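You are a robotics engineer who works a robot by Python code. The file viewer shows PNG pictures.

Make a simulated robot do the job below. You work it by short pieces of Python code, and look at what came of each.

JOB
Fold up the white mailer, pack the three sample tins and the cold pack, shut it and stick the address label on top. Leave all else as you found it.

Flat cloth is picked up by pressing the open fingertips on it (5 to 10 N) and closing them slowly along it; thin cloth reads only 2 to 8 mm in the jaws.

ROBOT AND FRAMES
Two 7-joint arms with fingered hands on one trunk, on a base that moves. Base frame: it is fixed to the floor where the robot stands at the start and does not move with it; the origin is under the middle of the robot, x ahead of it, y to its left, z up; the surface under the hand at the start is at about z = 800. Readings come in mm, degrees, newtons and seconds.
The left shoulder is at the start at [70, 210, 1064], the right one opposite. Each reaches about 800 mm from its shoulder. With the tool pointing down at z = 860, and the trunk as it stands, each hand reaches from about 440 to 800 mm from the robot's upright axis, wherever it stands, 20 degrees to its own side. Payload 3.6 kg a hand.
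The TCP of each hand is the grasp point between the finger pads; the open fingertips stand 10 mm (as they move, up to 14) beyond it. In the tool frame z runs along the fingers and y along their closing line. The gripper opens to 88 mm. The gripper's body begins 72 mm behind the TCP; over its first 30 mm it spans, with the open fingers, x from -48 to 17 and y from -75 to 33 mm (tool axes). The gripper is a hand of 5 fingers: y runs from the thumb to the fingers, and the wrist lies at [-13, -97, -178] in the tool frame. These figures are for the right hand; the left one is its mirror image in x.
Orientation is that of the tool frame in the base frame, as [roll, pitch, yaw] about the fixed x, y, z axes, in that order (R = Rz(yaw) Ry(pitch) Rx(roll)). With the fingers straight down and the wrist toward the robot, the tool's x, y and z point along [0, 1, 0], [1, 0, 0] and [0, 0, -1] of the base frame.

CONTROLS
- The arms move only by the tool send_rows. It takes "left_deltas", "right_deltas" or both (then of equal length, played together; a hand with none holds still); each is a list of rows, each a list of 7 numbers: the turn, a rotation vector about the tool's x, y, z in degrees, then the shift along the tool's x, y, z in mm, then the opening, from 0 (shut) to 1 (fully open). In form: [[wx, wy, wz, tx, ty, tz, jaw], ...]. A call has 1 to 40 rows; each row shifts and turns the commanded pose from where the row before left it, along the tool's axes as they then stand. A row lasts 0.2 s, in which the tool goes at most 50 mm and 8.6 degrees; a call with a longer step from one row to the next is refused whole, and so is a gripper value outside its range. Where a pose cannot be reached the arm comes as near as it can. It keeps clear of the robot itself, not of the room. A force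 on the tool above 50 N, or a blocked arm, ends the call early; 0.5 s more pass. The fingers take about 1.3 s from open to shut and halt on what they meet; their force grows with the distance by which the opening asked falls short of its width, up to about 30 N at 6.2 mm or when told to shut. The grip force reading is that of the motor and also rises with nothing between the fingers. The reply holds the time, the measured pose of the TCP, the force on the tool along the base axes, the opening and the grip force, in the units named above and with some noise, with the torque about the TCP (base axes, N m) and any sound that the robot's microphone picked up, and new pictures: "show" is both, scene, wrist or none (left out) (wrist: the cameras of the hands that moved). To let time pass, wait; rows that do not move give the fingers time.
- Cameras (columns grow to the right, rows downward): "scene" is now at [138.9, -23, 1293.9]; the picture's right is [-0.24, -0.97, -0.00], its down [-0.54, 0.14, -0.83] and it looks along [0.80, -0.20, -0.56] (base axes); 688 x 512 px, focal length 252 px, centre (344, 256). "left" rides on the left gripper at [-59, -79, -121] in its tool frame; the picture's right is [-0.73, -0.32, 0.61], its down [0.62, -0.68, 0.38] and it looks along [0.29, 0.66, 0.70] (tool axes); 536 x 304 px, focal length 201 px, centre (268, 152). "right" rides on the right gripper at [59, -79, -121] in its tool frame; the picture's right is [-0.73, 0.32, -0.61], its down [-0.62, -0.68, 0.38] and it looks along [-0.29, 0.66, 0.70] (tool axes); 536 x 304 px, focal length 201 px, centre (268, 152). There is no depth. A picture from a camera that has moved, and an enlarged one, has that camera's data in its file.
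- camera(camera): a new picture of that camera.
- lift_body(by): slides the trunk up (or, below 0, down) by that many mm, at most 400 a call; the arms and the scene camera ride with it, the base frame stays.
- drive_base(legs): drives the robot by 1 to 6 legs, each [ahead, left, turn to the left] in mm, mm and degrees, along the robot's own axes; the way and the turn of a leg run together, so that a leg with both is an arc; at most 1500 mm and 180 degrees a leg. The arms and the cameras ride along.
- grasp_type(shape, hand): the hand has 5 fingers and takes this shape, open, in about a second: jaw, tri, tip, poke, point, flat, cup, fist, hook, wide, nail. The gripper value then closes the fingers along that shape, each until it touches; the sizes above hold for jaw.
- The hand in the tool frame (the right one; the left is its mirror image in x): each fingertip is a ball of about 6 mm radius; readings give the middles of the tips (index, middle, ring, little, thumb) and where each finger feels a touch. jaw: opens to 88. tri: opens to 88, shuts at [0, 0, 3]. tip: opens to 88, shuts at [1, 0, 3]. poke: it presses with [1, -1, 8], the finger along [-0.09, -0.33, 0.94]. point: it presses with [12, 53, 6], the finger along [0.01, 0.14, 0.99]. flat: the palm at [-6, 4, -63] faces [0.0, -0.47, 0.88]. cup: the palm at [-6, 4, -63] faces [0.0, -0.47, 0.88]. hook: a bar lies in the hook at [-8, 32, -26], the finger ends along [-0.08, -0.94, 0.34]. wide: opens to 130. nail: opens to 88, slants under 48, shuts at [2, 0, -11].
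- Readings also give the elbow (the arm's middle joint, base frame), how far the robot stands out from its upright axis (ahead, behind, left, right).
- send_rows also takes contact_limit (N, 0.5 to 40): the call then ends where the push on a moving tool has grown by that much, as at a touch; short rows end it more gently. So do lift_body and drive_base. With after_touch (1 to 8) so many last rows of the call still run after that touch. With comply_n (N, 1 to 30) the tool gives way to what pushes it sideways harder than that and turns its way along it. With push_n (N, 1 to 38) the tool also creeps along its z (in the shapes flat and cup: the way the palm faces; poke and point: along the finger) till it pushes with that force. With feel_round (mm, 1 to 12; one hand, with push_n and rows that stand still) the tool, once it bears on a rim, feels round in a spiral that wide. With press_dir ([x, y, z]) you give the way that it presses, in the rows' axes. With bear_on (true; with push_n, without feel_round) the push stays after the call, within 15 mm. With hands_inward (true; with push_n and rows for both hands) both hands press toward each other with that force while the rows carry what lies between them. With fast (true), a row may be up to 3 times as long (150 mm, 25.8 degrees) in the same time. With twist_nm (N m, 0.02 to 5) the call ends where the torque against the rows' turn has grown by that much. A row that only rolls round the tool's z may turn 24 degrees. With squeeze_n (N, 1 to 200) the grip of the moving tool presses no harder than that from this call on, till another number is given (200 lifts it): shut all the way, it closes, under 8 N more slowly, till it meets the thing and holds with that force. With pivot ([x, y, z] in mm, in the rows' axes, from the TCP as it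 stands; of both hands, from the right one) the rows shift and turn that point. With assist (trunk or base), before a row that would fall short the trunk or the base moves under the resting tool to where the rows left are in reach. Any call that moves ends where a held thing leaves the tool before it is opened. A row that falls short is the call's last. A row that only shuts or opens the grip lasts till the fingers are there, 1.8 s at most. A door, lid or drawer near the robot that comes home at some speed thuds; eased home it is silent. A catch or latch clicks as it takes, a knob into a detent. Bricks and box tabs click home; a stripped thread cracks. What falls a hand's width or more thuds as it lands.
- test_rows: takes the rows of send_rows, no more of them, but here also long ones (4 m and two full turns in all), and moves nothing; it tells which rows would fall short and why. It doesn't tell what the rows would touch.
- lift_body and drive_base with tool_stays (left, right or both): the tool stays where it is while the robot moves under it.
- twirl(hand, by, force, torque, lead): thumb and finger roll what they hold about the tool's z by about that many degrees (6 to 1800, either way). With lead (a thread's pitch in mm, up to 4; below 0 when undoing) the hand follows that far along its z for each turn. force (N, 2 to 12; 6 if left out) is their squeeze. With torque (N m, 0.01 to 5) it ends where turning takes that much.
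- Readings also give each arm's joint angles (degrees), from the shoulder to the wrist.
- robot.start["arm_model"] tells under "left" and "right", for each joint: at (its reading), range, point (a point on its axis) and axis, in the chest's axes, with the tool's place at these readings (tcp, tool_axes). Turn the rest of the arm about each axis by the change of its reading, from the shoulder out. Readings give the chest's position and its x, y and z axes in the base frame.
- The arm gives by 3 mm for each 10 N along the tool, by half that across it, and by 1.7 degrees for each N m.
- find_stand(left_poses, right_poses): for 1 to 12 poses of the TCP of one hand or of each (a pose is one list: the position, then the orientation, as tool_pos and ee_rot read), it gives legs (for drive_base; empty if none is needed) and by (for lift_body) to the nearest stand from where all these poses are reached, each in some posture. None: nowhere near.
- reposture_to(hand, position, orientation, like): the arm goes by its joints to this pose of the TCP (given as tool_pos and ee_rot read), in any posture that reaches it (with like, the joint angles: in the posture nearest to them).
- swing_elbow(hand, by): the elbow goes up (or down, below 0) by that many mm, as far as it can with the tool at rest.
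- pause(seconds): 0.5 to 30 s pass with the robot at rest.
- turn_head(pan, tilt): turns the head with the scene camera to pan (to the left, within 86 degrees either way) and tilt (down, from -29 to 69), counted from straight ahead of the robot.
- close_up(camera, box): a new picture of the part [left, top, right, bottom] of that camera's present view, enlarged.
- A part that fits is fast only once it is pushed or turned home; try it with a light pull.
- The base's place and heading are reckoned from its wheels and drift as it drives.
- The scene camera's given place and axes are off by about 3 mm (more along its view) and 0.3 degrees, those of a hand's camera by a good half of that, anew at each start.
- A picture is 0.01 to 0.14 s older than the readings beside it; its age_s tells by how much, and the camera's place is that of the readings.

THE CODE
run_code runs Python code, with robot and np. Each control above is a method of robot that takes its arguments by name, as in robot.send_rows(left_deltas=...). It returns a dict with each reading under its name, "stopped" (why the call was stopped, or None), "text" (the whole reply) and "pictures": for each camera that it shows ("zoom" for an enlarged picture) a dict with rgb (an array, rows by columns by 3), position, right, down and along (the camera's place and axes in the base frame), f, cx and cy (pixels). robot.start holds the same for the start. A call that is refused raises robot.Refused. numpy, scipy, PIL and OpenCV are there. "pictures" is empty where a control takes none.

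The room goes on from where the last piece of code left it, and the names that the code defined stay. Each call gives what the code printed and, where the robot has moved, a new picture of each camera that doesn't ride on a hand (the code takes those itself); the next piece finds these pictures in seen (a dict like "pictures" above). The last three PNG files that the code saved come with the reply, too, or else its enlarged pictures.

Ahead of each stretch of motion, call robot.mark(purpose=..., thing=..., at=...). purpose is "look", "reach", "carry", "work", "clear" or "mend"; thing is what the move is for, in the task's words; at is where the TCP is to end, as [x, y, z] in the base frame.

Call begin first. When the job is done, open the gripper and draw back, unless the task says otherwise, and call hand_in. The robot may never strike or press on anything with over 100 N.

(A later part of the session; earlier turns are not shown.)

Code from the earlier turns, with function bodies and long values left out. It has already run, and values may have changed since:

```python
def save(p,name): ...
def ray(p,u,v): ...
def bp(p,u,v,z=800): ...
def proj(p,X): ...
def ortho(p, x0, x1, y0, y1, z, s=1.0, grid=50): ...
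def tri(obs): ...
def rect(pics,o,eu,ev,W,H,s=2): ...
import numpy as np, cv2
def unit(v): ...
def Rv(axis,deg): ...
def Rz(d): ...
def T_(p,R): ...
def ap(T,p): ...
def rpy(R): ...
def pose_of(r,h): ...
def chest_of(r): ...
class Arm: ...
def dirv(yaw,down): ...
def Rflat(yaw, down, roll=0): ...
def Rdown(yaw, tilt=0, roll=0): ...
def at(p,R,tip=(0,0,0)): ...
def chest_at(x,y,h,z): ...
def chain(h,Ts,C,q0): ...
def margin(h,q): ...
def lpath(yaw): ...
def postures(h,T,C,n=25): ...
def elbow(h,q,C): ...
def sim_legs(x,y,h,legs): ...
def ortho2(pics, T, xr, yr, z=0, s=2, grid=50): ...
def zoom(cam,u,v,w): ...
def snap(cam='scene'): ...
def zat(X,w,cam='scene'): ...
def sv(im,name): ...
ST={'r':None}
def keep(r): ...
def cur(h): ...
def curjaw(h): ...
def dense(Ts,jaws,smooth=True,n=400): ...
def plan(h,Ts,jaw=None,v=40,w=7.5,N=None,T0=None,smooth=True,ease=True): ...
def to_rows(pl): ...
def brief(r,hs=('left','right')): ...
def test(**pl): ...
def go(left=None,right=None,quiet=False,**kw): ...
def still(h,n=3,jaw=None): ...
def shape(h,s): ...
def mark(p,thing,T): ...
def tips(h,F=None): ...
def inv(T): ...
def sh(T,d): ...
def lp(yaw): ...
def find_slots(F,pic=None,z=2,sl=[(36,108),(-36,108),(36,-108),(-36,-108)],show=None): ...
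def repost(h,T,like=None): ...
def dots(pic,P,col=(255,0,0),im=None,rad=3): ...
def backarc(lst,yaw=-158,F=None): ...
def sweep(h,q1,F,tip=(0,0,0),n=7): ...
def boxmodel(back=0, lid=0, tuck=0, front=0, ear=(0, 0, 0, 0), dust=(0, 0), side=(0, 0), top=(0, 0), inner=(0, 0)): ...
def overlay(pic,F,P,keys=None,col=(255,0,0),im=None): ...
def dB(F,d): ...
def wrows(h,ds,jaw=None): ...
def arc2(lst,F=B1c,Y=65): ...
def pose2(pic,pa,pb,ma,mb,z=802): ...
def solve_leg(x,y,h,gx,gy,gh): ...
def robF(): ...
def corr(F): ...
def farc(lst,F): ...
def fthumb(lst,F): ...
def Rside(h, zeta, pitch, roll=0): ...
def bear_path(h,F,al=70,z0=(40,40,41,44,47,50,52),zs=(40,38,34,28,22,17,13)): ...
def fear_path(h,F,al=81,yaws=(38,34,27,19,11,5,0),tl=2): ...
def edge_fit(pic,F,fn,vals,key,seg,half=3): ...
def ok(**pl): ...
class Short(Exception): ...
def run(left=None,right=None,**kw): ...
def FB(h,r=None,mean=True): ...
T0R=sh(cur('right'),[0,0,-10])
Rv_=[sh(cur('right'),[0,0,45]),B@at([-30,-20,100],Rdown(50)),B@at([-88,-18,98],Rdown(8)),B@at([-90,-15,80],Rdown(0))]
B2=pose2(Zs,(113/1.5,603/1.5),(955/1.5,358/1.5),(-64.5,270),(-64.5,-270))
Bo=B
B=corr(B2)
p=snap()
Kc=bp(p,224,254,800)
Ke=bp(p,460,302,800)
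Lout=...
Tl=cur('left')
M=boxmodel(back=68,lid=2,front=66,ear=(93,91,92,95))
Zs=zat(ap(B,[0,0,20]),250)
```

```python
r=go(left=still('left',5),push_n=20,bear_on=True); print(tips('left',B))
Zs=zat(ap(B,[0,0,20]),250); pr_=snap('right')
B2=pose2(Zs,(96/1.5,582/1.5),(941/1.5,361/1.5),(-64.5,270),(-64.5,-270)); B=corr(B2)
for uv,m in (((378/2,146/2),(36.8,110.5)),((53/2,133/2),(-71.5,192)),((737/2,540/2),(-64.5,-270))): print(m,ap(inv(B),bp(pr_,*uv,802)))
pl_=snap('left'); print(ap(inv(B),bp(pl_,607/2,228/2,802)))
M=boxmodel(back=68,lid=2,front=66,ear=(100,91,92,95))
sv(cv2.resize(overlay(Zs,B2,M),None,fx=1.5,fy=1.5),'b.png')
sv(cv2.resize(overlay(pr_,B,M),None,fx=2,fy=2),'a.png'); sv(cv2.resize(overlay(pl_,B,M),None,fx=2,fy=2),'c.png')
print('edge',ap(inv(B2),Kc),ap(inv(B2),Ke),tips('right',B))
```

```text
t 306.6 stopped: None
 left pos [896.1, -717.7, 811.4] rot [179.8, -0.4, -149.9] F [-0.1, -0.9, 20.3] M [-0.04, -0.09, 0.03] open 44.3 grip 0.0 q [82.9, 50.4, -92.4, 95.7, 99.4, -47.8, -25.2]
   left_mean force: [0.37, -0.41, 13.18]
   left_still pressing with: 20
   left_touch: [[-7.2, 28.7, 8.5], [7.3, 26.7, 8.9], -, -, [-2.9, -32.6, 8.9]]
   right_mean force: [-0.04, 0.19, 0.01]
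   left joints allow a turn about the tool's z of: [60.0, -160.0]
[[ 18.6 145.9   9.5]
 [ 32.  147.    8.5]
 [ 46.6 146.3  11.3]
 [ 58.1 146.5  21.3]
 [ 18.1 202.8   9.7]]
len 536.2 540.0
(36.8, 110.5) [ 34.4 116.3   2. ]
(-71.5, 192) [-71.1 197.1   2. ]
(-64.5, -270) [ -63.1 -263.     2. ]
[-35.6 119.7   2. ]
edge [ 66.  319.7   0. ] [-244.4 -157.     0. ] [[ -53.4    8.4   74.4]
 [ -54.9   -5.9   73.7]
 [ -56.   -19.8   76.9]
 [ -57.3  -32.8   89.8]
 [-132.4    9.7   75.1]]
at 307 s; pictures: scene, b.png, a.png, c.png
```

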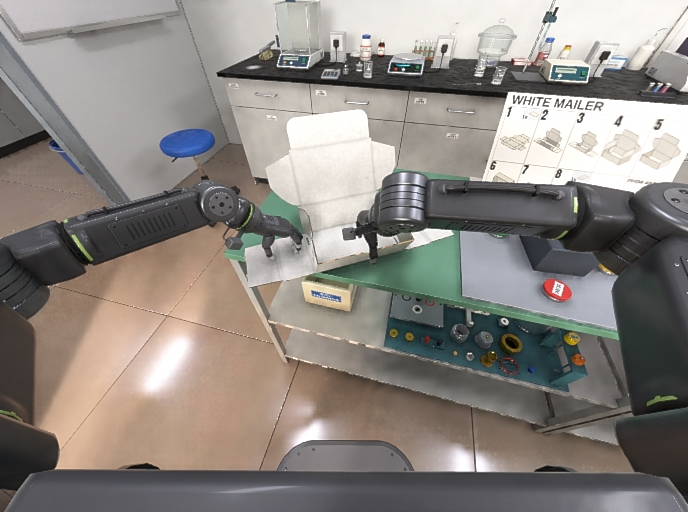

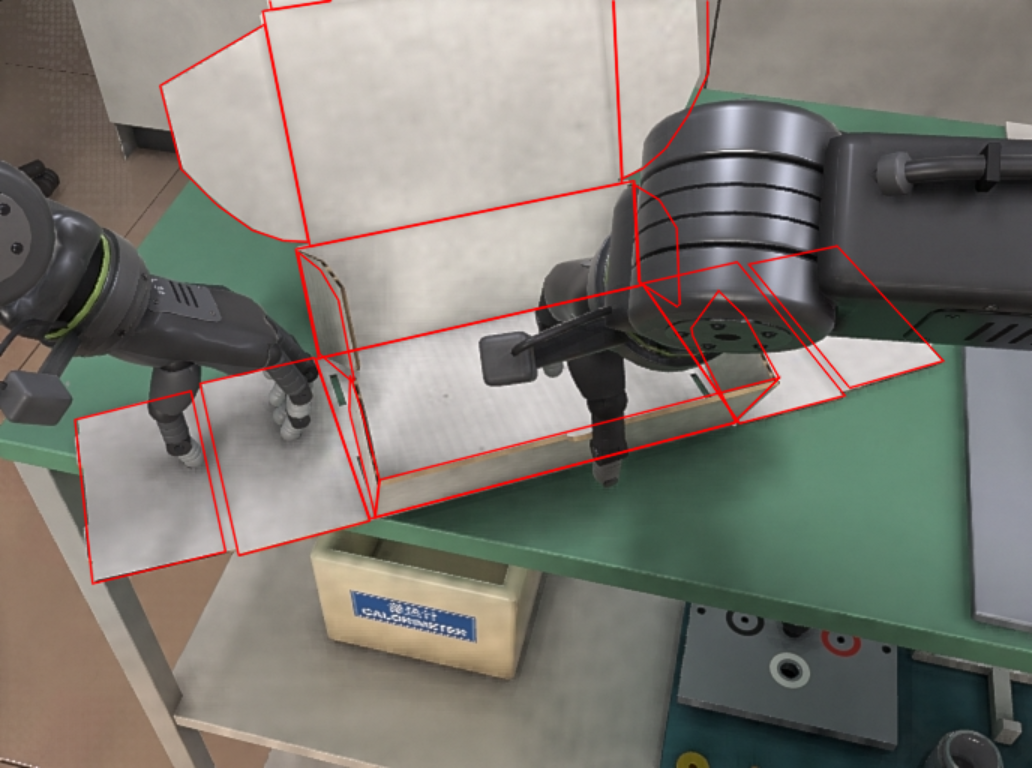

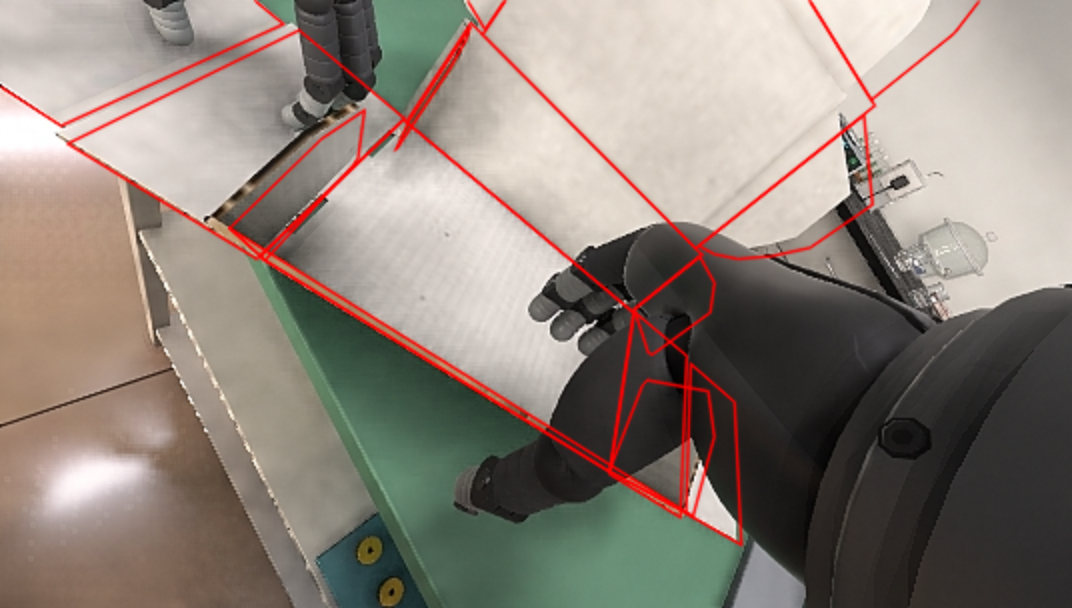

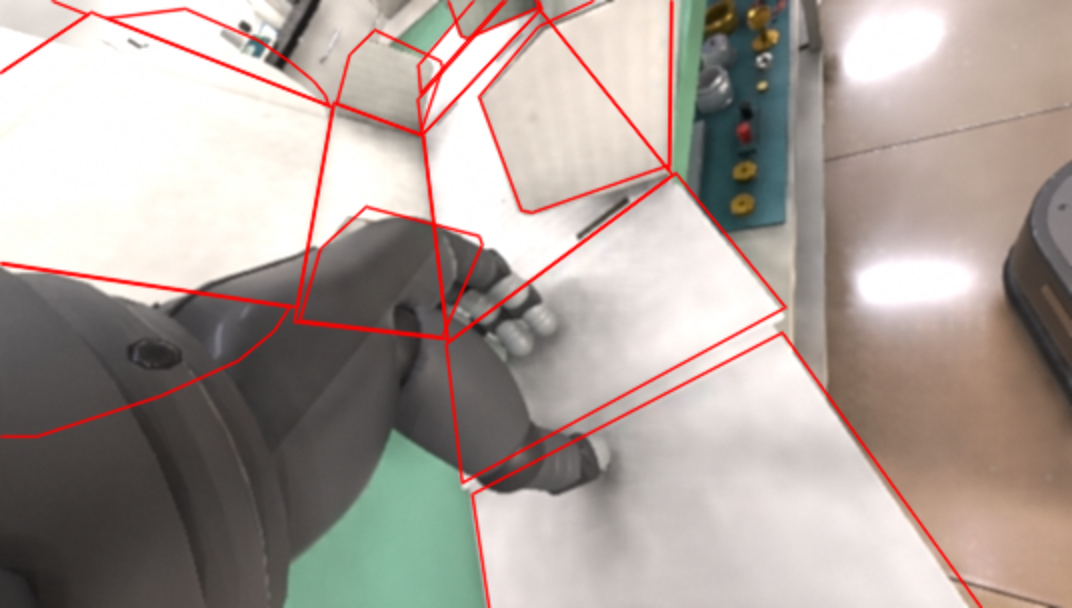

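```python
BR=B@T_([-0.5,5,0],np.eye(3)); BL=B@T_([0,2.5,0],np.eye(3))
Ts=[BR@at([-84,-22,50],Rdown(2,-2)),BR@at([-74,-25,21],Rdown(4,-3)),BR@at([-52,-25,19],Rdown(4,-3))]
mark('work','white mailer',Ts[-1])
r=run(right=to_rows(plan('right',Ts,[0.7,0.62,0.62],v=14))+still('right',3,0.62)); print(tips('right',BR),FB('right'))
pl_=snap('left'); im=None
for a,c in ((75,(0,0,255)),(82,(0,200,0)),(90,(255,0,0))): im=overlay(pl_,BL,boxmodel(front=a,ear=(0,0,92,0)),['front','efl'],c,im)
sv(cv2.resize(im,None,fx=2,fy=2),'a.png'); sv(cv2.resize(overlay(snap('right'),BR,boxmodel(front=85,ear=(0,0,92,0)),['front','efl','base']),None,fx=2,fy=2),'b.png')
```

```text
t 309.5 stopped: None
 right pos [874.4, -511.0, 820.9] rot [-177.1, 0.0, -62.8] F [1.5, 0.6, 6.0] M [0.02, -0.08, 0.03] open 55.2 grip 0.0 q [86.7, 34.6, -96.9, 102.6, 57.7, -60.0, 55.2]
   left_mean force: [1.01, -3.27, 20.22]
   left_still pressing with: 20
   left_touch: [[-8.2, 30.0, 9.8], [6.6, 26.9, 10.0], -, -, [-3.2, -32.1, 10.4]]
   right_mean force: [1.09, 0.44, 5.0]
   right_touch: [-, -, -, -, [5.0, -25.3, -51.3]]
   right joints allow a turn about the tool's z of: [100.0, -100.0]
[[-19.8 -19.5  16.1]
 [-18.5 -33.4  15.4]
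 [-16.6 -47.7  18.7]
 [-13.6 -59.5  28.9]
 [-86.5 -29.3  18.9]] [-1.2  0.   5. ]
at 310 s; pictures: scene, a.png, b.png
```

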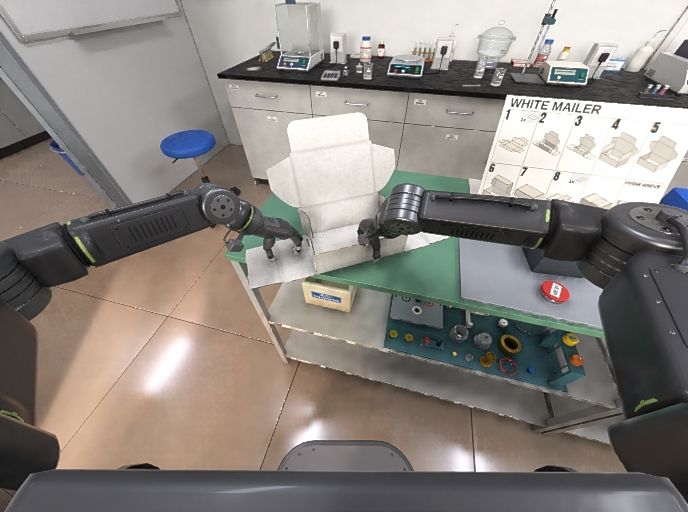

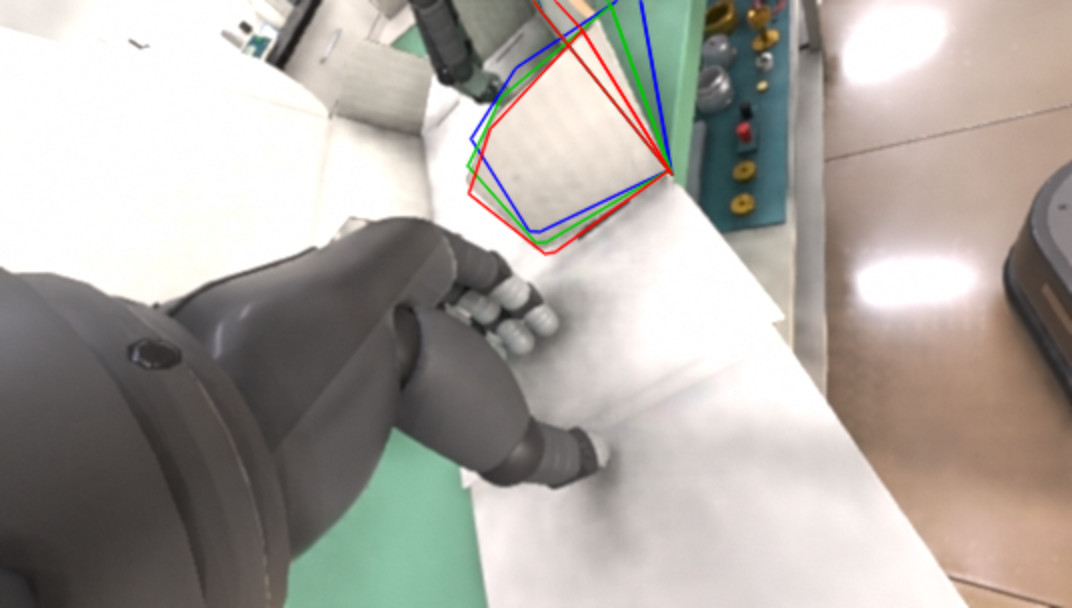

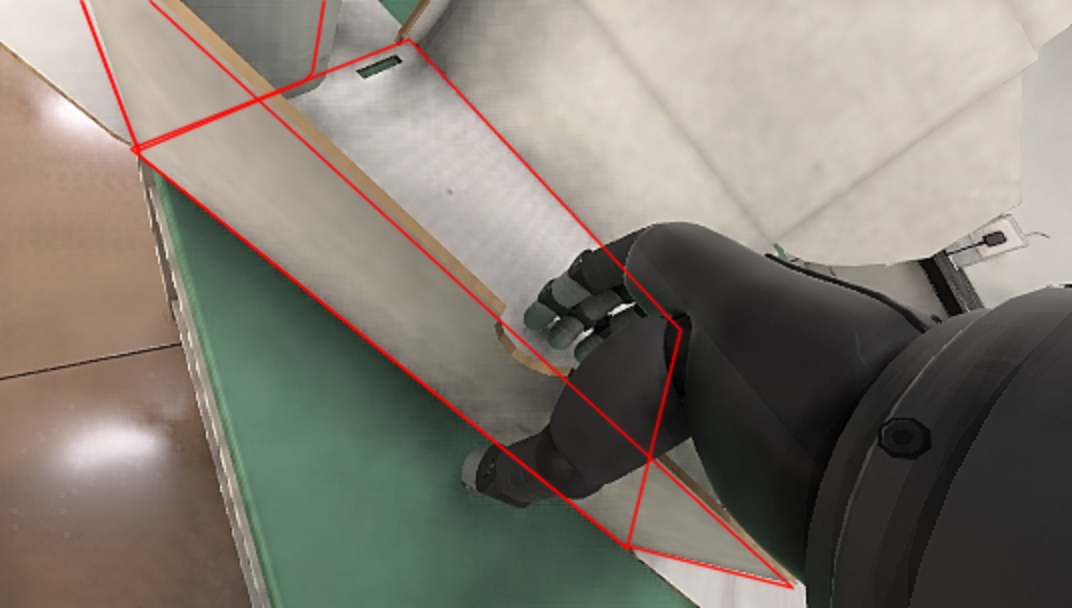

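```python
r=go(right=wrows('right',[dB(B,[-0.6,0,0])]*4+[[0,0,0]]*3),push_n=24,bear_on=True); print(tips('right',BR),FB('right'),FB('left'))
pl_=snap('left'); im=None
for a,c in ((82,(0,200,0)),(90,(255,0,0))): im=overlay(pl_,BL,boxmodel(front=a,ear=(0,0,92,0)),['front','efl'],c,im)
sv(cv2.resize(im,None,fx=2,fy=2),'a.png'); sv(cv2.resize(overlay(snap('right'),BR,boxmodel(front=88,ear=(0,0,92,0)),['front','efl','base']),None,fx=2,fy=2),'b.png')
```

```text
t 311.7 stopped: None
 right pos [875.5, -511.1, 813.9] rot [-179.2, 0.0, -62.9] F [0.1, 3.1, 23.7] M [-0.39, 0.74, -0.04] open 58.1 grip 11.5 q [85.0, 35.3, -97.1, 103.7, 53.6, -58.5, 57.3]
   left_mean force: [-0.94, -1.29, 18.87]
   left_still pressing with: 20
   left_touch: [[-8.6, 31.7, 9.9], [6.9, 28.6, 9.6], -, -, [-2.3, -32.1, 9.6]]
   right_mean force: [-0.25, 1.75, 21.85]
   right_still pressing with: 24
   right_touch: [[7.8, 35.1, 9.5], [-7.3, 33.4, 10.1], -, -, [7.0, -16.9, -61.3]]
   right joints allow a turn about the tool's z of: [100.0, -100.0]
[[-19.7 -18.5   8.6]
 [-19.3 -32.9   9.6]
 [-18.  -46.6  13.4]
 [-16.7 -60.   22.8]
 [-87.4 -28.7  10.6]] [-0.5 -1.7 21.9] [ 1.4  0.8 18.9]
at 312 s; pictures: scene, a.png, b.png
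```

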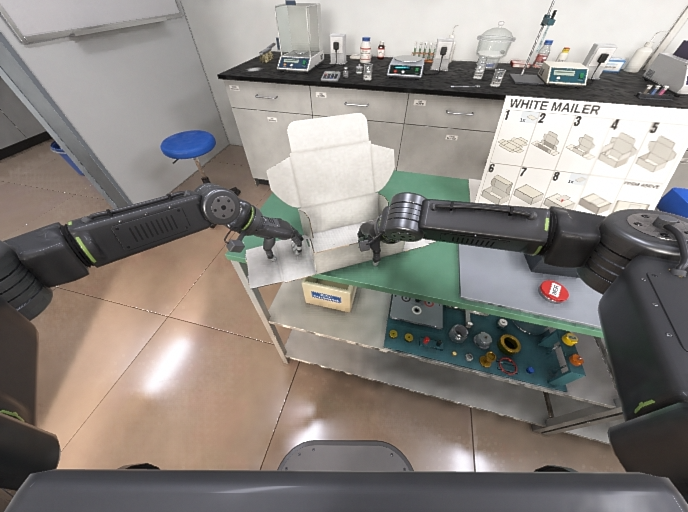

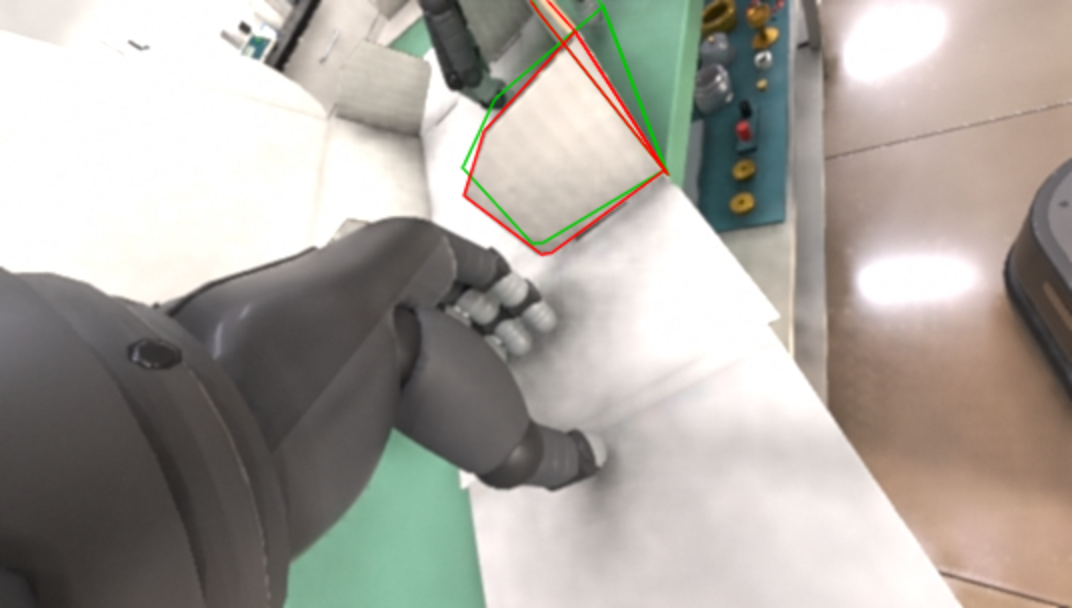

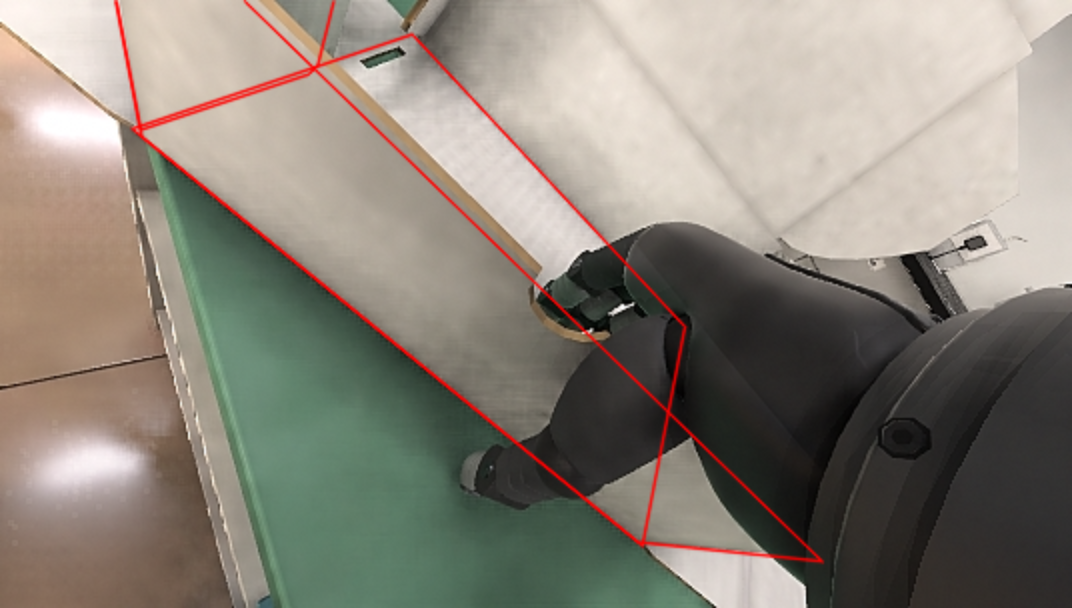

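```python
def side_path(h,F,ths,X0=-16,X1=0,L=130,tilts=None,yaws=None):
    sg=1 if h=='left' else -1; Mi=np.array([9*sg,50,3.]); out=[]
    for th in ths:
        a=np.radians(th); f=th/90
        out.append(F@at([X0+(X1-X0)*f,sg*(117.5+L*np.cos(a)+8*np.sin(a)),1.5+L*np.sin(a)-8*np.cos(a)],Rdown(-sg*np.interp(th,[0,45,75,90],[72,82,89,90]),np.interp(th,[0,45,90],[46,32,14])),Mi))
    return out
def roll_path(h,F,psis,X=0,rad=54,H=(114.5,80)):
    sg=1 if h=='left' else -1; Mi=np.array([9*sg,50,3.]); out=[]
    for ps in psis:
        a=np.radians(ps)
        out.append(F@at([X,sg*(H[0]-rad*np.sin(a)+8*np.cos(a)),H[1]+rad*np.cos(a)+8*np.sin(a)],Rdown(-sg*90,np.interp(ps,[0,90,135],[14,4,0])),Mi))
    return out
ML=np.array([9,50,3.])
LA=[sh(cur('left'),[0,0,25]),BL@at([5,250,50],Rdown(-80,15),ML),BL@at([-14,300,20],Rdown(-74,36),ML),BL@at([-16,292,-20],Rdown(-72,45),ML),BL@at([-16,252,-24],Rdown(-72,46),ML)]
LS=side_path('left',BL,[0,15,30,45,60,75,88]); LR=roll_path('left',BL,[15,35,55,75,95,115,130])
T0L=sh(cur('left'),[0,0,-9])
print(ok(left=plan('left',LA+LS+LR,v=30,T0=T0L)))
mark('reach','white mailer',LA[-1])
r=run(left=plan('left',LA,[0.5,0.9,1,1,1],v=30,T0=T0L)); print(tips('left',BL))
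sv(cv2.resize(overlay(snap('left'),BL,boxmodel(back=66,front=90,ear=(96,91,92,95))),None,fx=2,fy=2),'a.png')
sv(zat(ap(B,[0,180,20]),220),'b.png')
```

```text
True
t 317.2 stopped: None
 left pos [980.5, -803.3, 742.4] rot [134.1, 0.7, -138.8] F [-0.2, -0.5, -0.5] M [0.04, 0.01, -0.02] open 84.9 grip 0.0 q [-7.8, 44.2, -3.6, 97.3, 128.0, -45.5, -89.3]
   right_still pressing with: 24
   right_touch: [[6.5, 32.4, 9.1], [-6.8, 22.2, 8.8], -, -, [6.3, -15.5, -61.9]]
   left joints allow a turn about the tool's z of: [140.0, -80.0]
[[-27.4 251.  -25.1]
 [-13.6 253.  -22.9]
 [ -1.4 260.4 -22.3]
 [  7.8 276.3 -12.7]
 [-44.9 318.3 -93.6]]
at 317 s; pictures: scene, a.png, b.png
```

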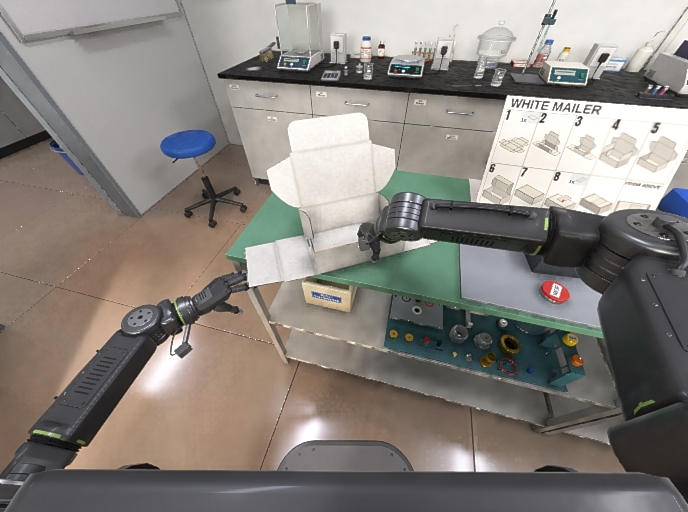

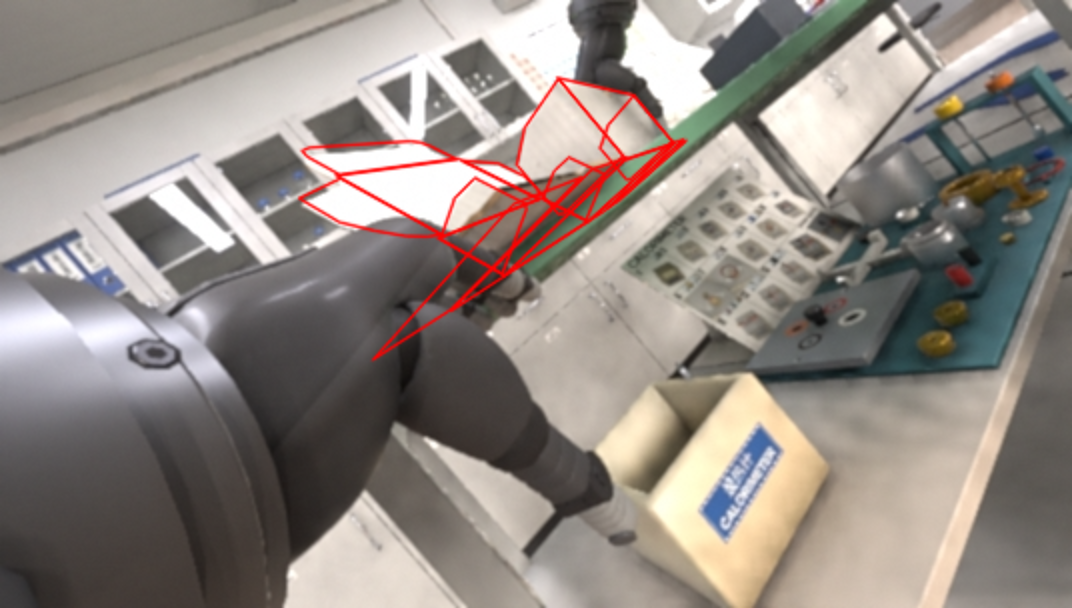

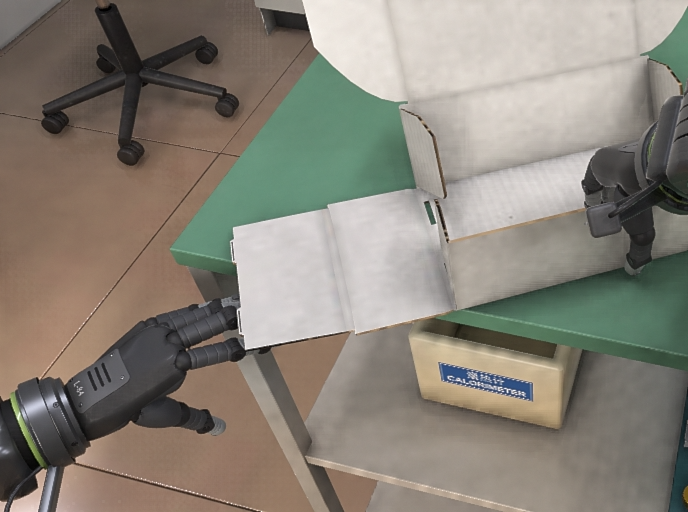

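```python
Zl=zat(ap(BL,[-20,255,0]),150,'left'); sv(cv2.resize(overlay(Zl,BL,boxmodel(),['il','sl']),None,fx=2,fy=2),'a.png')
Zs=zat(ap(B,[0,180,20]),150); sv(cv2.resize(overlay(Zs,B2,boxmodel(back=66,front=90,ear=(96,91,92,95))),None,fx=1.5,fy=1.5),'b.png')
print(ST['r'].get('left_touch'),ST['r']['right_fingertips'],FB('right'))
```

```text
None [[3.9, 29.4, 3.5], [-10.0, 24.0, 2.3], [-23.4, 18.4, 0.2], [-35.6, 20.9, -9.9], [-0.3, -26.4, 2.4]] [ 4.  -0.6 25.7]
at 317 s; pictures: a.png, b.png
```

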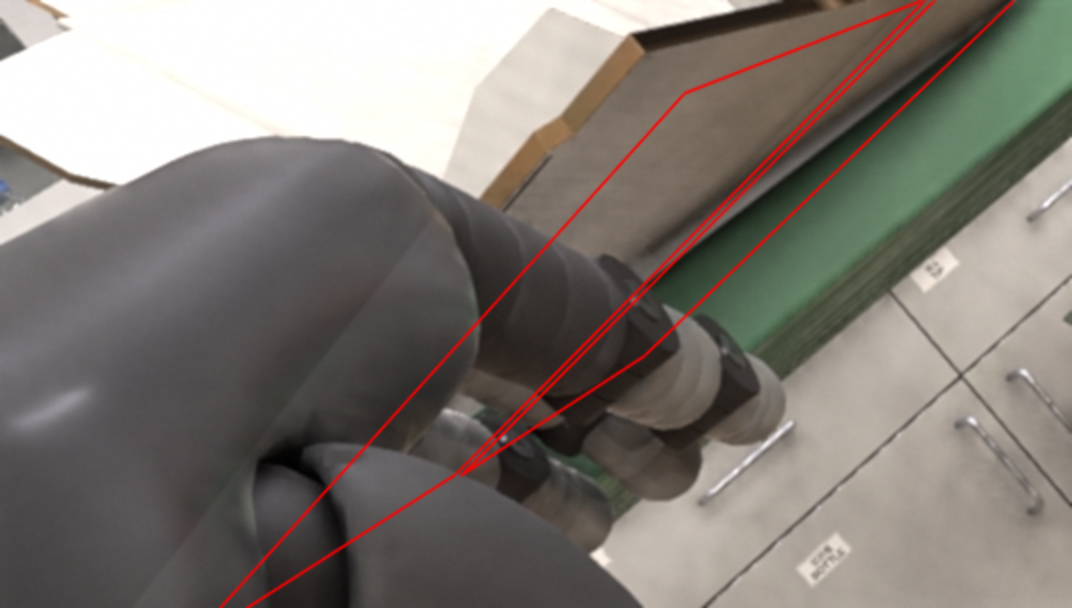

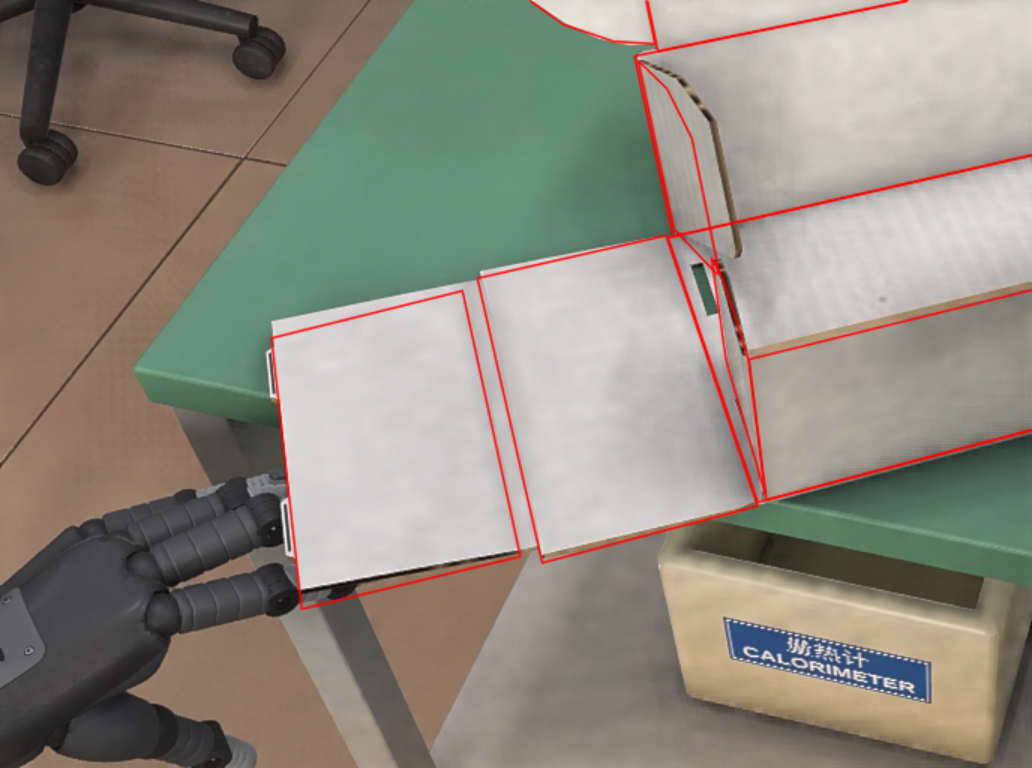

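```python
mark('work','white mailer',LS[-1])
r=run(left=to_rows(plan('left',LS,v=18))+still('left',2)); print(tips('left',BL),FB('left'),FB('right'))
M=boxmodel(back=66,front=90,ear=(103,91,92,95),side=(85,0),top=(4,0),inner=(4,0))
sv(cv2.resize(overlay(snap('left'),BL,M,['sl','il','front']),None,fx=2,fy=2),'a.png')
Zs=zat(ap(B,[0,100,60]),170); sv(cv2.resize(overlay(Zs,B2,M,['sl','il','front','ebl']),None,fx=1.5,fy=1.5),'b.png')
sv(cv2.resize(overlay(snap('right'),BR,M,['sl','il','front','ebl']),None,fx=2,fy=2),'c.png')
```

```text
t 320.7 stopped: None
 left pos [916.9, -712.4, 920.3] rot [165.4, -0.2, -156.5] F [0.8, -0.3, 0.1] M [0.01, 0.0, 0.03] open 84.9 grip 0.0 q [53.6, 47.9, -38.7, 102.1, 95.7, -70.5, -30.9]
   left_mean force: [0.13, -0.6, -0.43]
   left_touch: [-, [8.9, 61.1, -7.5], -, -, -]
   right_mean force: [-3.83, -1.03, 24.92]
   right_still pressing with: 24
   right_touch: [[6.7, 32.0, 8.3], [-7.1, 22.2, 9.0], -, -, [7.8, -15.7, -62.6]]
   left joints allow a turn about the tool's z of: [60.0, -190.0]
[[-16.4 130.3 129.6]
 [ -2.2 129.6 129.3]
 [ 11.2 129.6 132.9]
 [ 25.3 134.3 147.5]
 [-11.7 225.3 107.1]] [ 0.1  0.6 -0.4] [ 3.9 -0.6 24.9]
at 321 s; pictures: scene, a.png, b.png, c.png
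```

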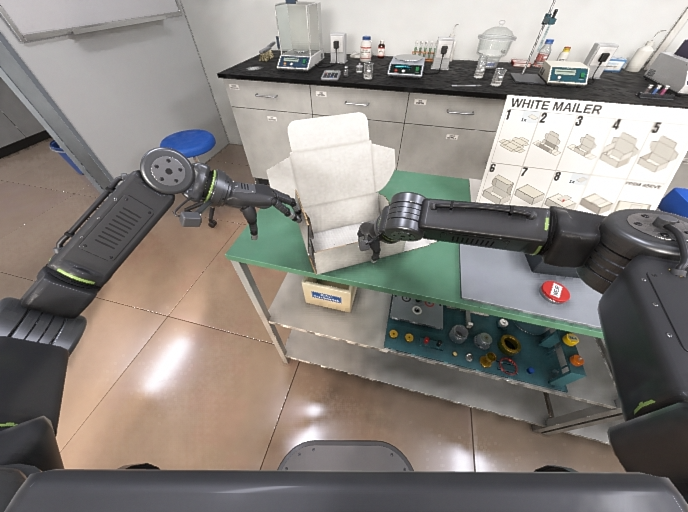

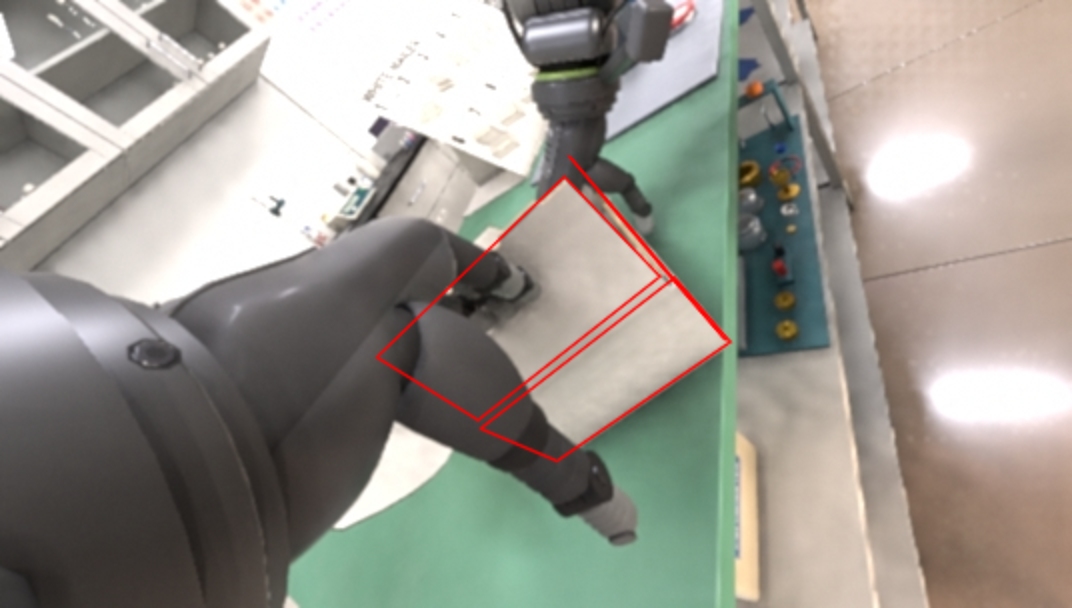

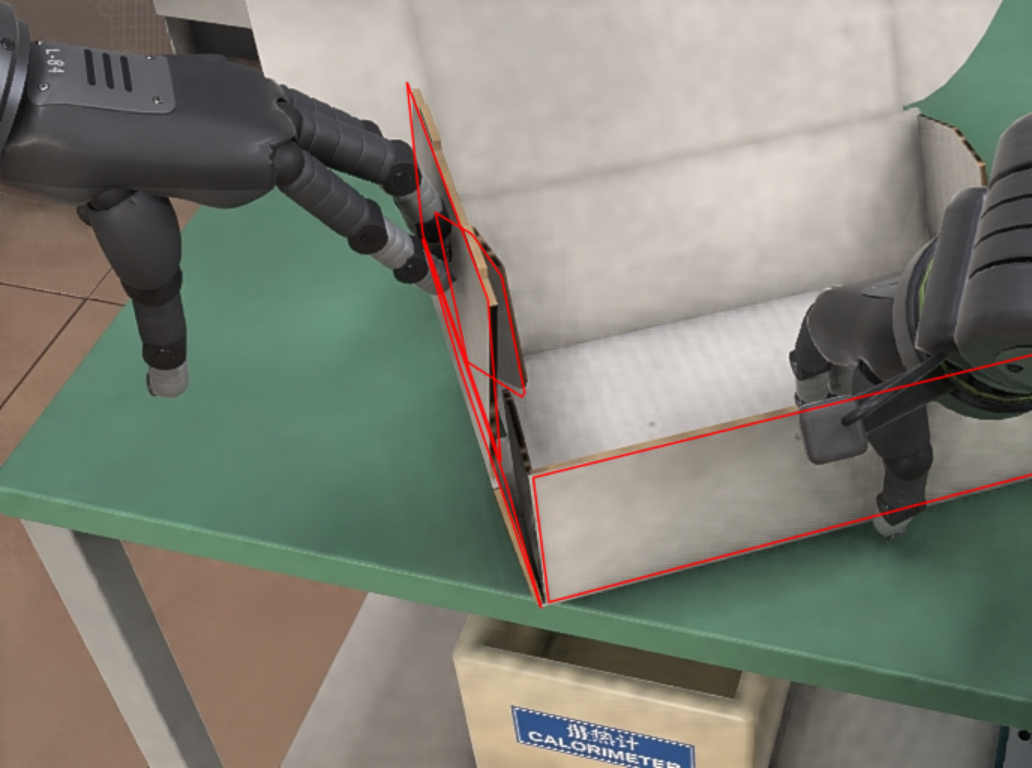

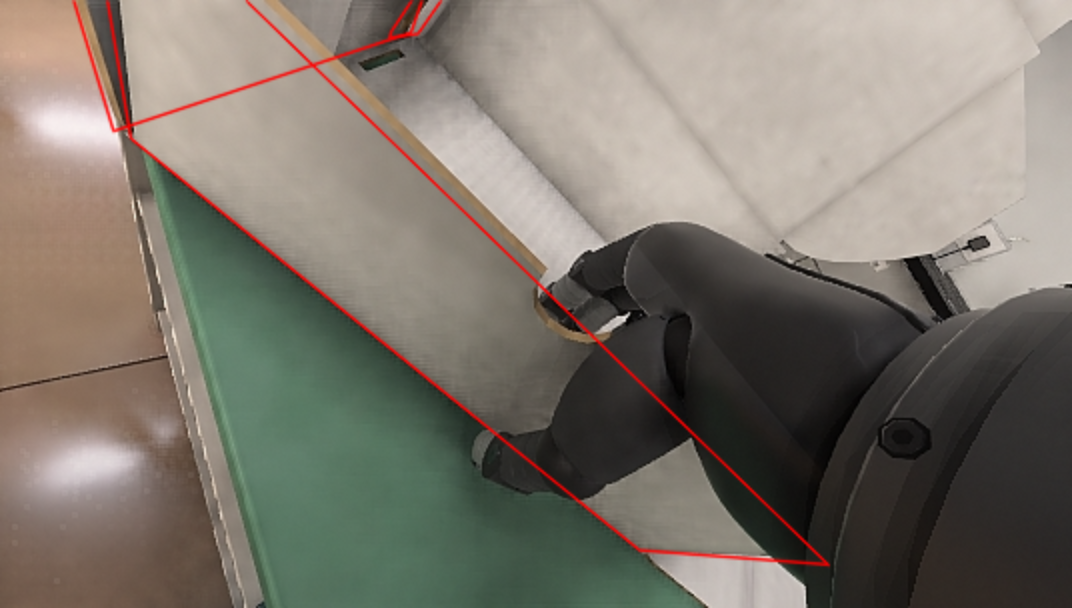

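```python
LR=roll_path('left',BL,[10,30,50,70,88],rad=52)
mark('work','white mailer',LR[-1])
r=run(left=to_rows(plan('left',LR,v=12))+still('left',3)); print(tips('left',BL),FB('left'),FB('right'))
M=boxmodel(back=66,front=90,ear=(103,91,92,95),side=(90,0),top=(40,0),inner=(48,0))
sv(cv2.resize(overlay(snap('left'),BL,M,['sl','il','front']),None,fx=2,fy=2),'a.png')
Zs=zat(ap(B,[0,100,60]),115); sv(cv2.resize(overlay(Zs,B2,M,['sl','il','front','ebl']),None,fx=1.5,fy=1.5),'b.png')
sv(cv2.resize(np.asarray(zat(ap(BL,[-60,114,78]),110,'left')['rgb']).astype(np.uint8),None,fx=2,fy=2),'c.png')
```

```text
t 323.2 stopped: None
 left pos [889.0, -652.9, 894.6] rot [174.9, -0.3, -156.6] F [3.3, -5.1, 9.1] M [0.39, 0.23, 0.05] open 84.5 grip 0.2 q [66.0, 38.0, -56.0, 94.3, 88.1, -70.2, -23.7]
   left_mean force: [2.06, -5.19, 8.36]
   left_touch: [-, [6.6, 51.2, 10.5], -, -, -]
   right_mean force: [-4.52, -0.21, 23.7]
   right_still pressing with: 24
   right_touch: [[6.8, 32.9, 10.1], [-7.6, 22.8, 9.1], -, -, [6.7, -16.0, -62.1]]
   left joints allow a turn about the tool's z of: [50.0, -160.0]
[[-14.3  63.8  96. ]
 [ -0.1  62.5  95.8]
 [ 13.3  62.5  99.1]
 [ 27.3  64.7 114.4]
 [ -9.6 161.1  89.5]] [0.2 5.6 8.4] [ 4.2 -1.6 23.7]
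at 323 s; pictures: scene, a.png, b.png, c.png
```

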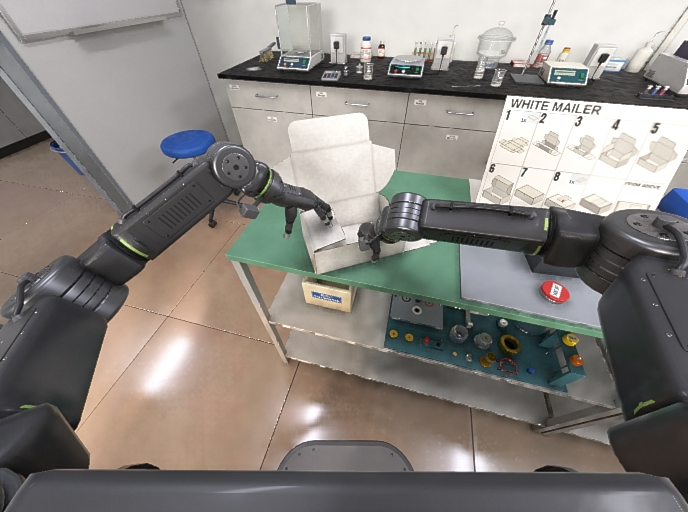

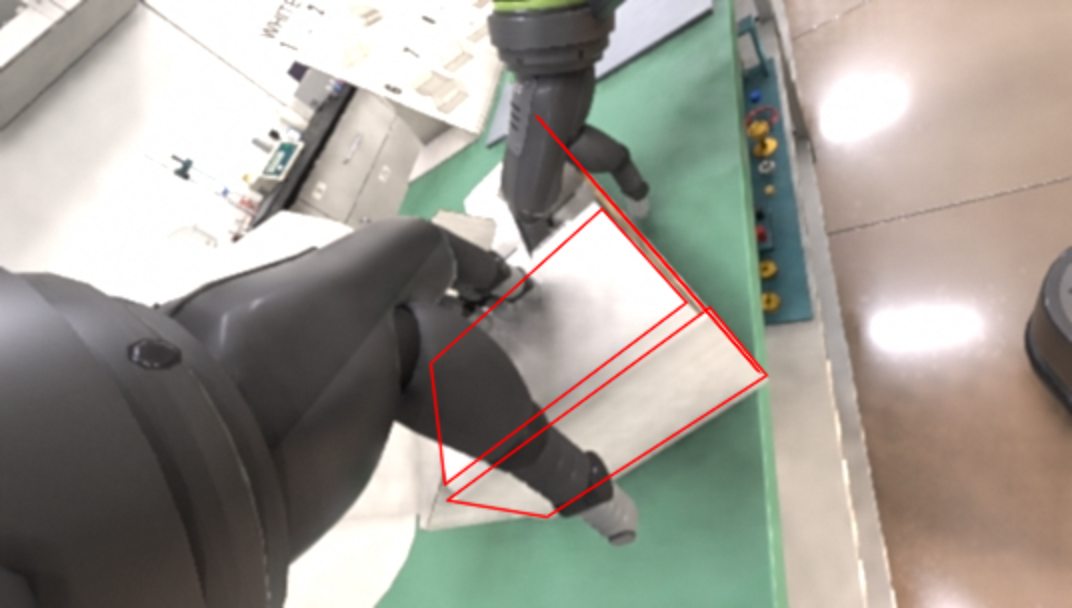

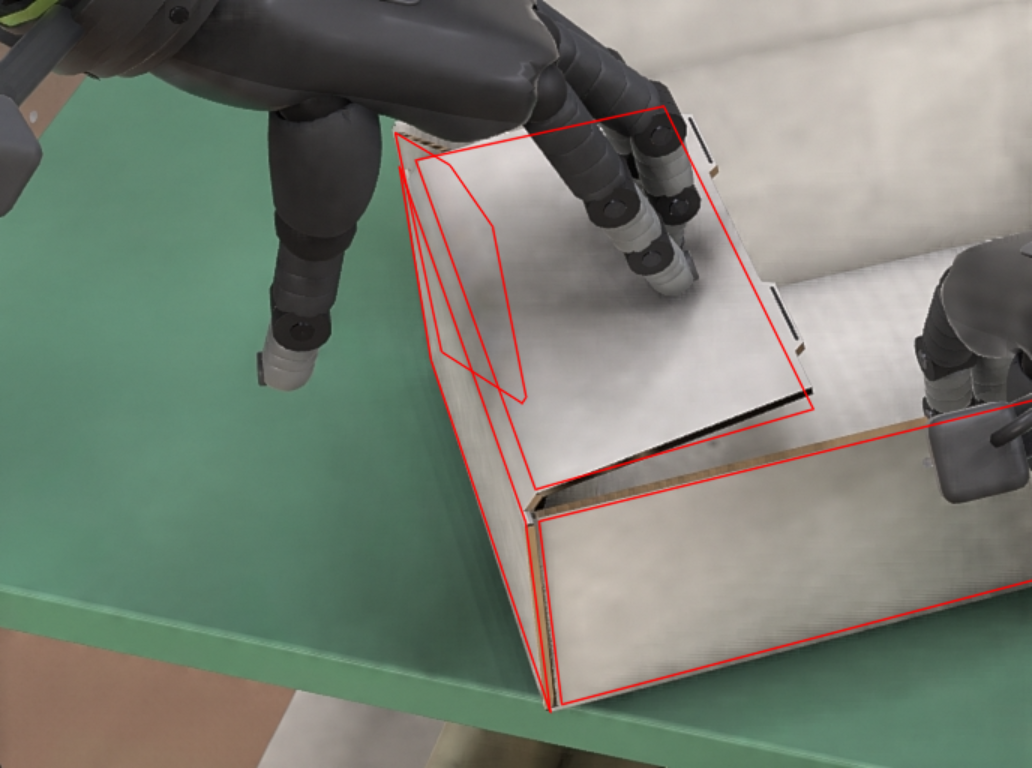

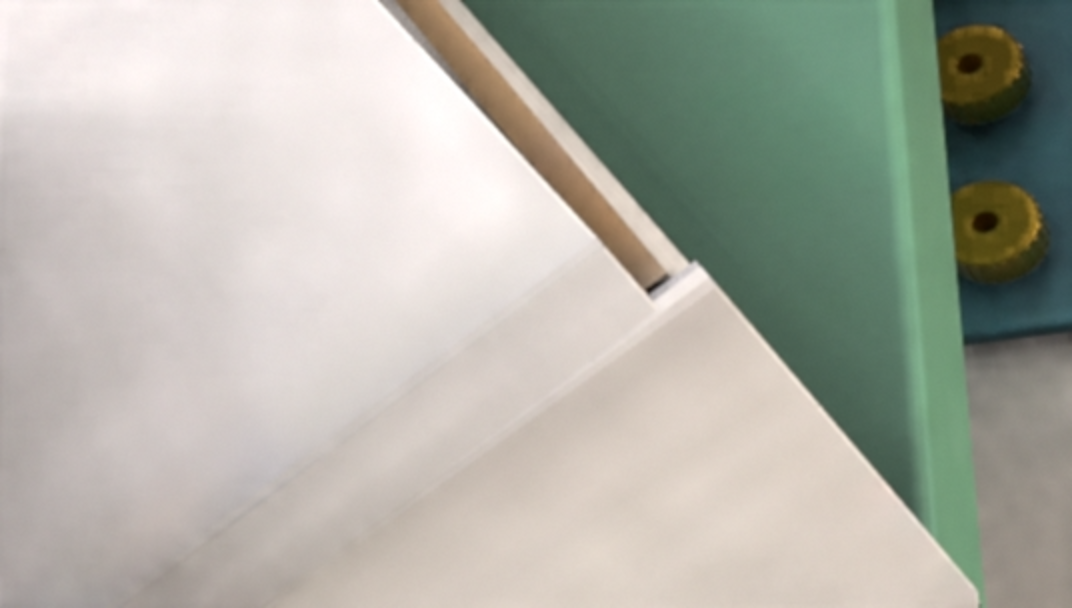

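```python
mark('work','white mailer',sh(cur('left'),dB(B,[35,2,4])))
r=go(left=wrows('left',[dB(B,[0,1,2.4])]*2+[dB(B,[11,0,0])]*3+[[0,0,0]]*3)); print(tips('left',BL),FB('left'),FB('right'))
Zs=zat(ap(B,[0,100,60]),115); im=None
for ps,c in ((70,(0,200,0)),(80,(255,0,0))): im=overlay(Zs,B2,boxmodel(side=(90,0),top=(40,0),inner=(ps-40,0)),['sl','il'],c,im)
sv(cv2.resize(im,None,fx=1.5,fy=1.5),'b.png')
IXR=np.array([5,33,3.]); THR=np.array([0,-33,2.])
RT=[BR@at([-84,-22,40],Rdown(3,12),THR),BR@at([-81,-8,62],Rdown(2,40),THR),BR@at([-80,25,67],Rdown(0,43),THR),BR@at([-80,62,67],Rdown(0,43),THR),BR@at([-80,62,61],Rdown(0,40),THR)]
for T in RT: print(ap(inv(BR)@T,IXR))
print(ok(right=plan('right',RT,0.62,v=20)))
```

```text
t 325.0 stopped: None
 left pos [859.1, -667.3, 895.4] rot [175.5, 0.0, -156.8] F [0.5, -0.2, 2.7] M [0.14, 0.08, -0.06] open 85.1 grip 0.0 q [71.1, 36.8, -60.6, 85.1, 93.1, -69.4, -30.2]
   left_mean force: [0.04, 0.79, 2.41]
   left_touch: [-, [8.6, 52.3, 8.4], -, -, -]
   right_mean force: [-3.37, -1.53, 24.54]
   right_still pressing with: 24
   right_touch: [[7.2, 31.5, 8.8], [-7.8, 22.0, 8.1], -, -, [7.5, -16.3, -61.7]]
   left joints allow a turn about the tool's z of: [40.0, -160.0]
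[[ 18.7  65.2  96.3]
 [ 32.5  63.8  96.3]
 [ 46.3  63.8  99.3]
 [ 60.4  65.7 114.5]
 [ 23.7 162.6  90.8]] [-0.3 -0.7  2.4] [ 3.7  0.1 24.5]
[-19.6 -13.6  52.7]
[-30.   -1.2 103.7]
[-31.   30.  111.3]
[-31.   67.  111.3]
[-28.8  67.  102.7]
True
at 325 s; pictures: scene, b.png
```

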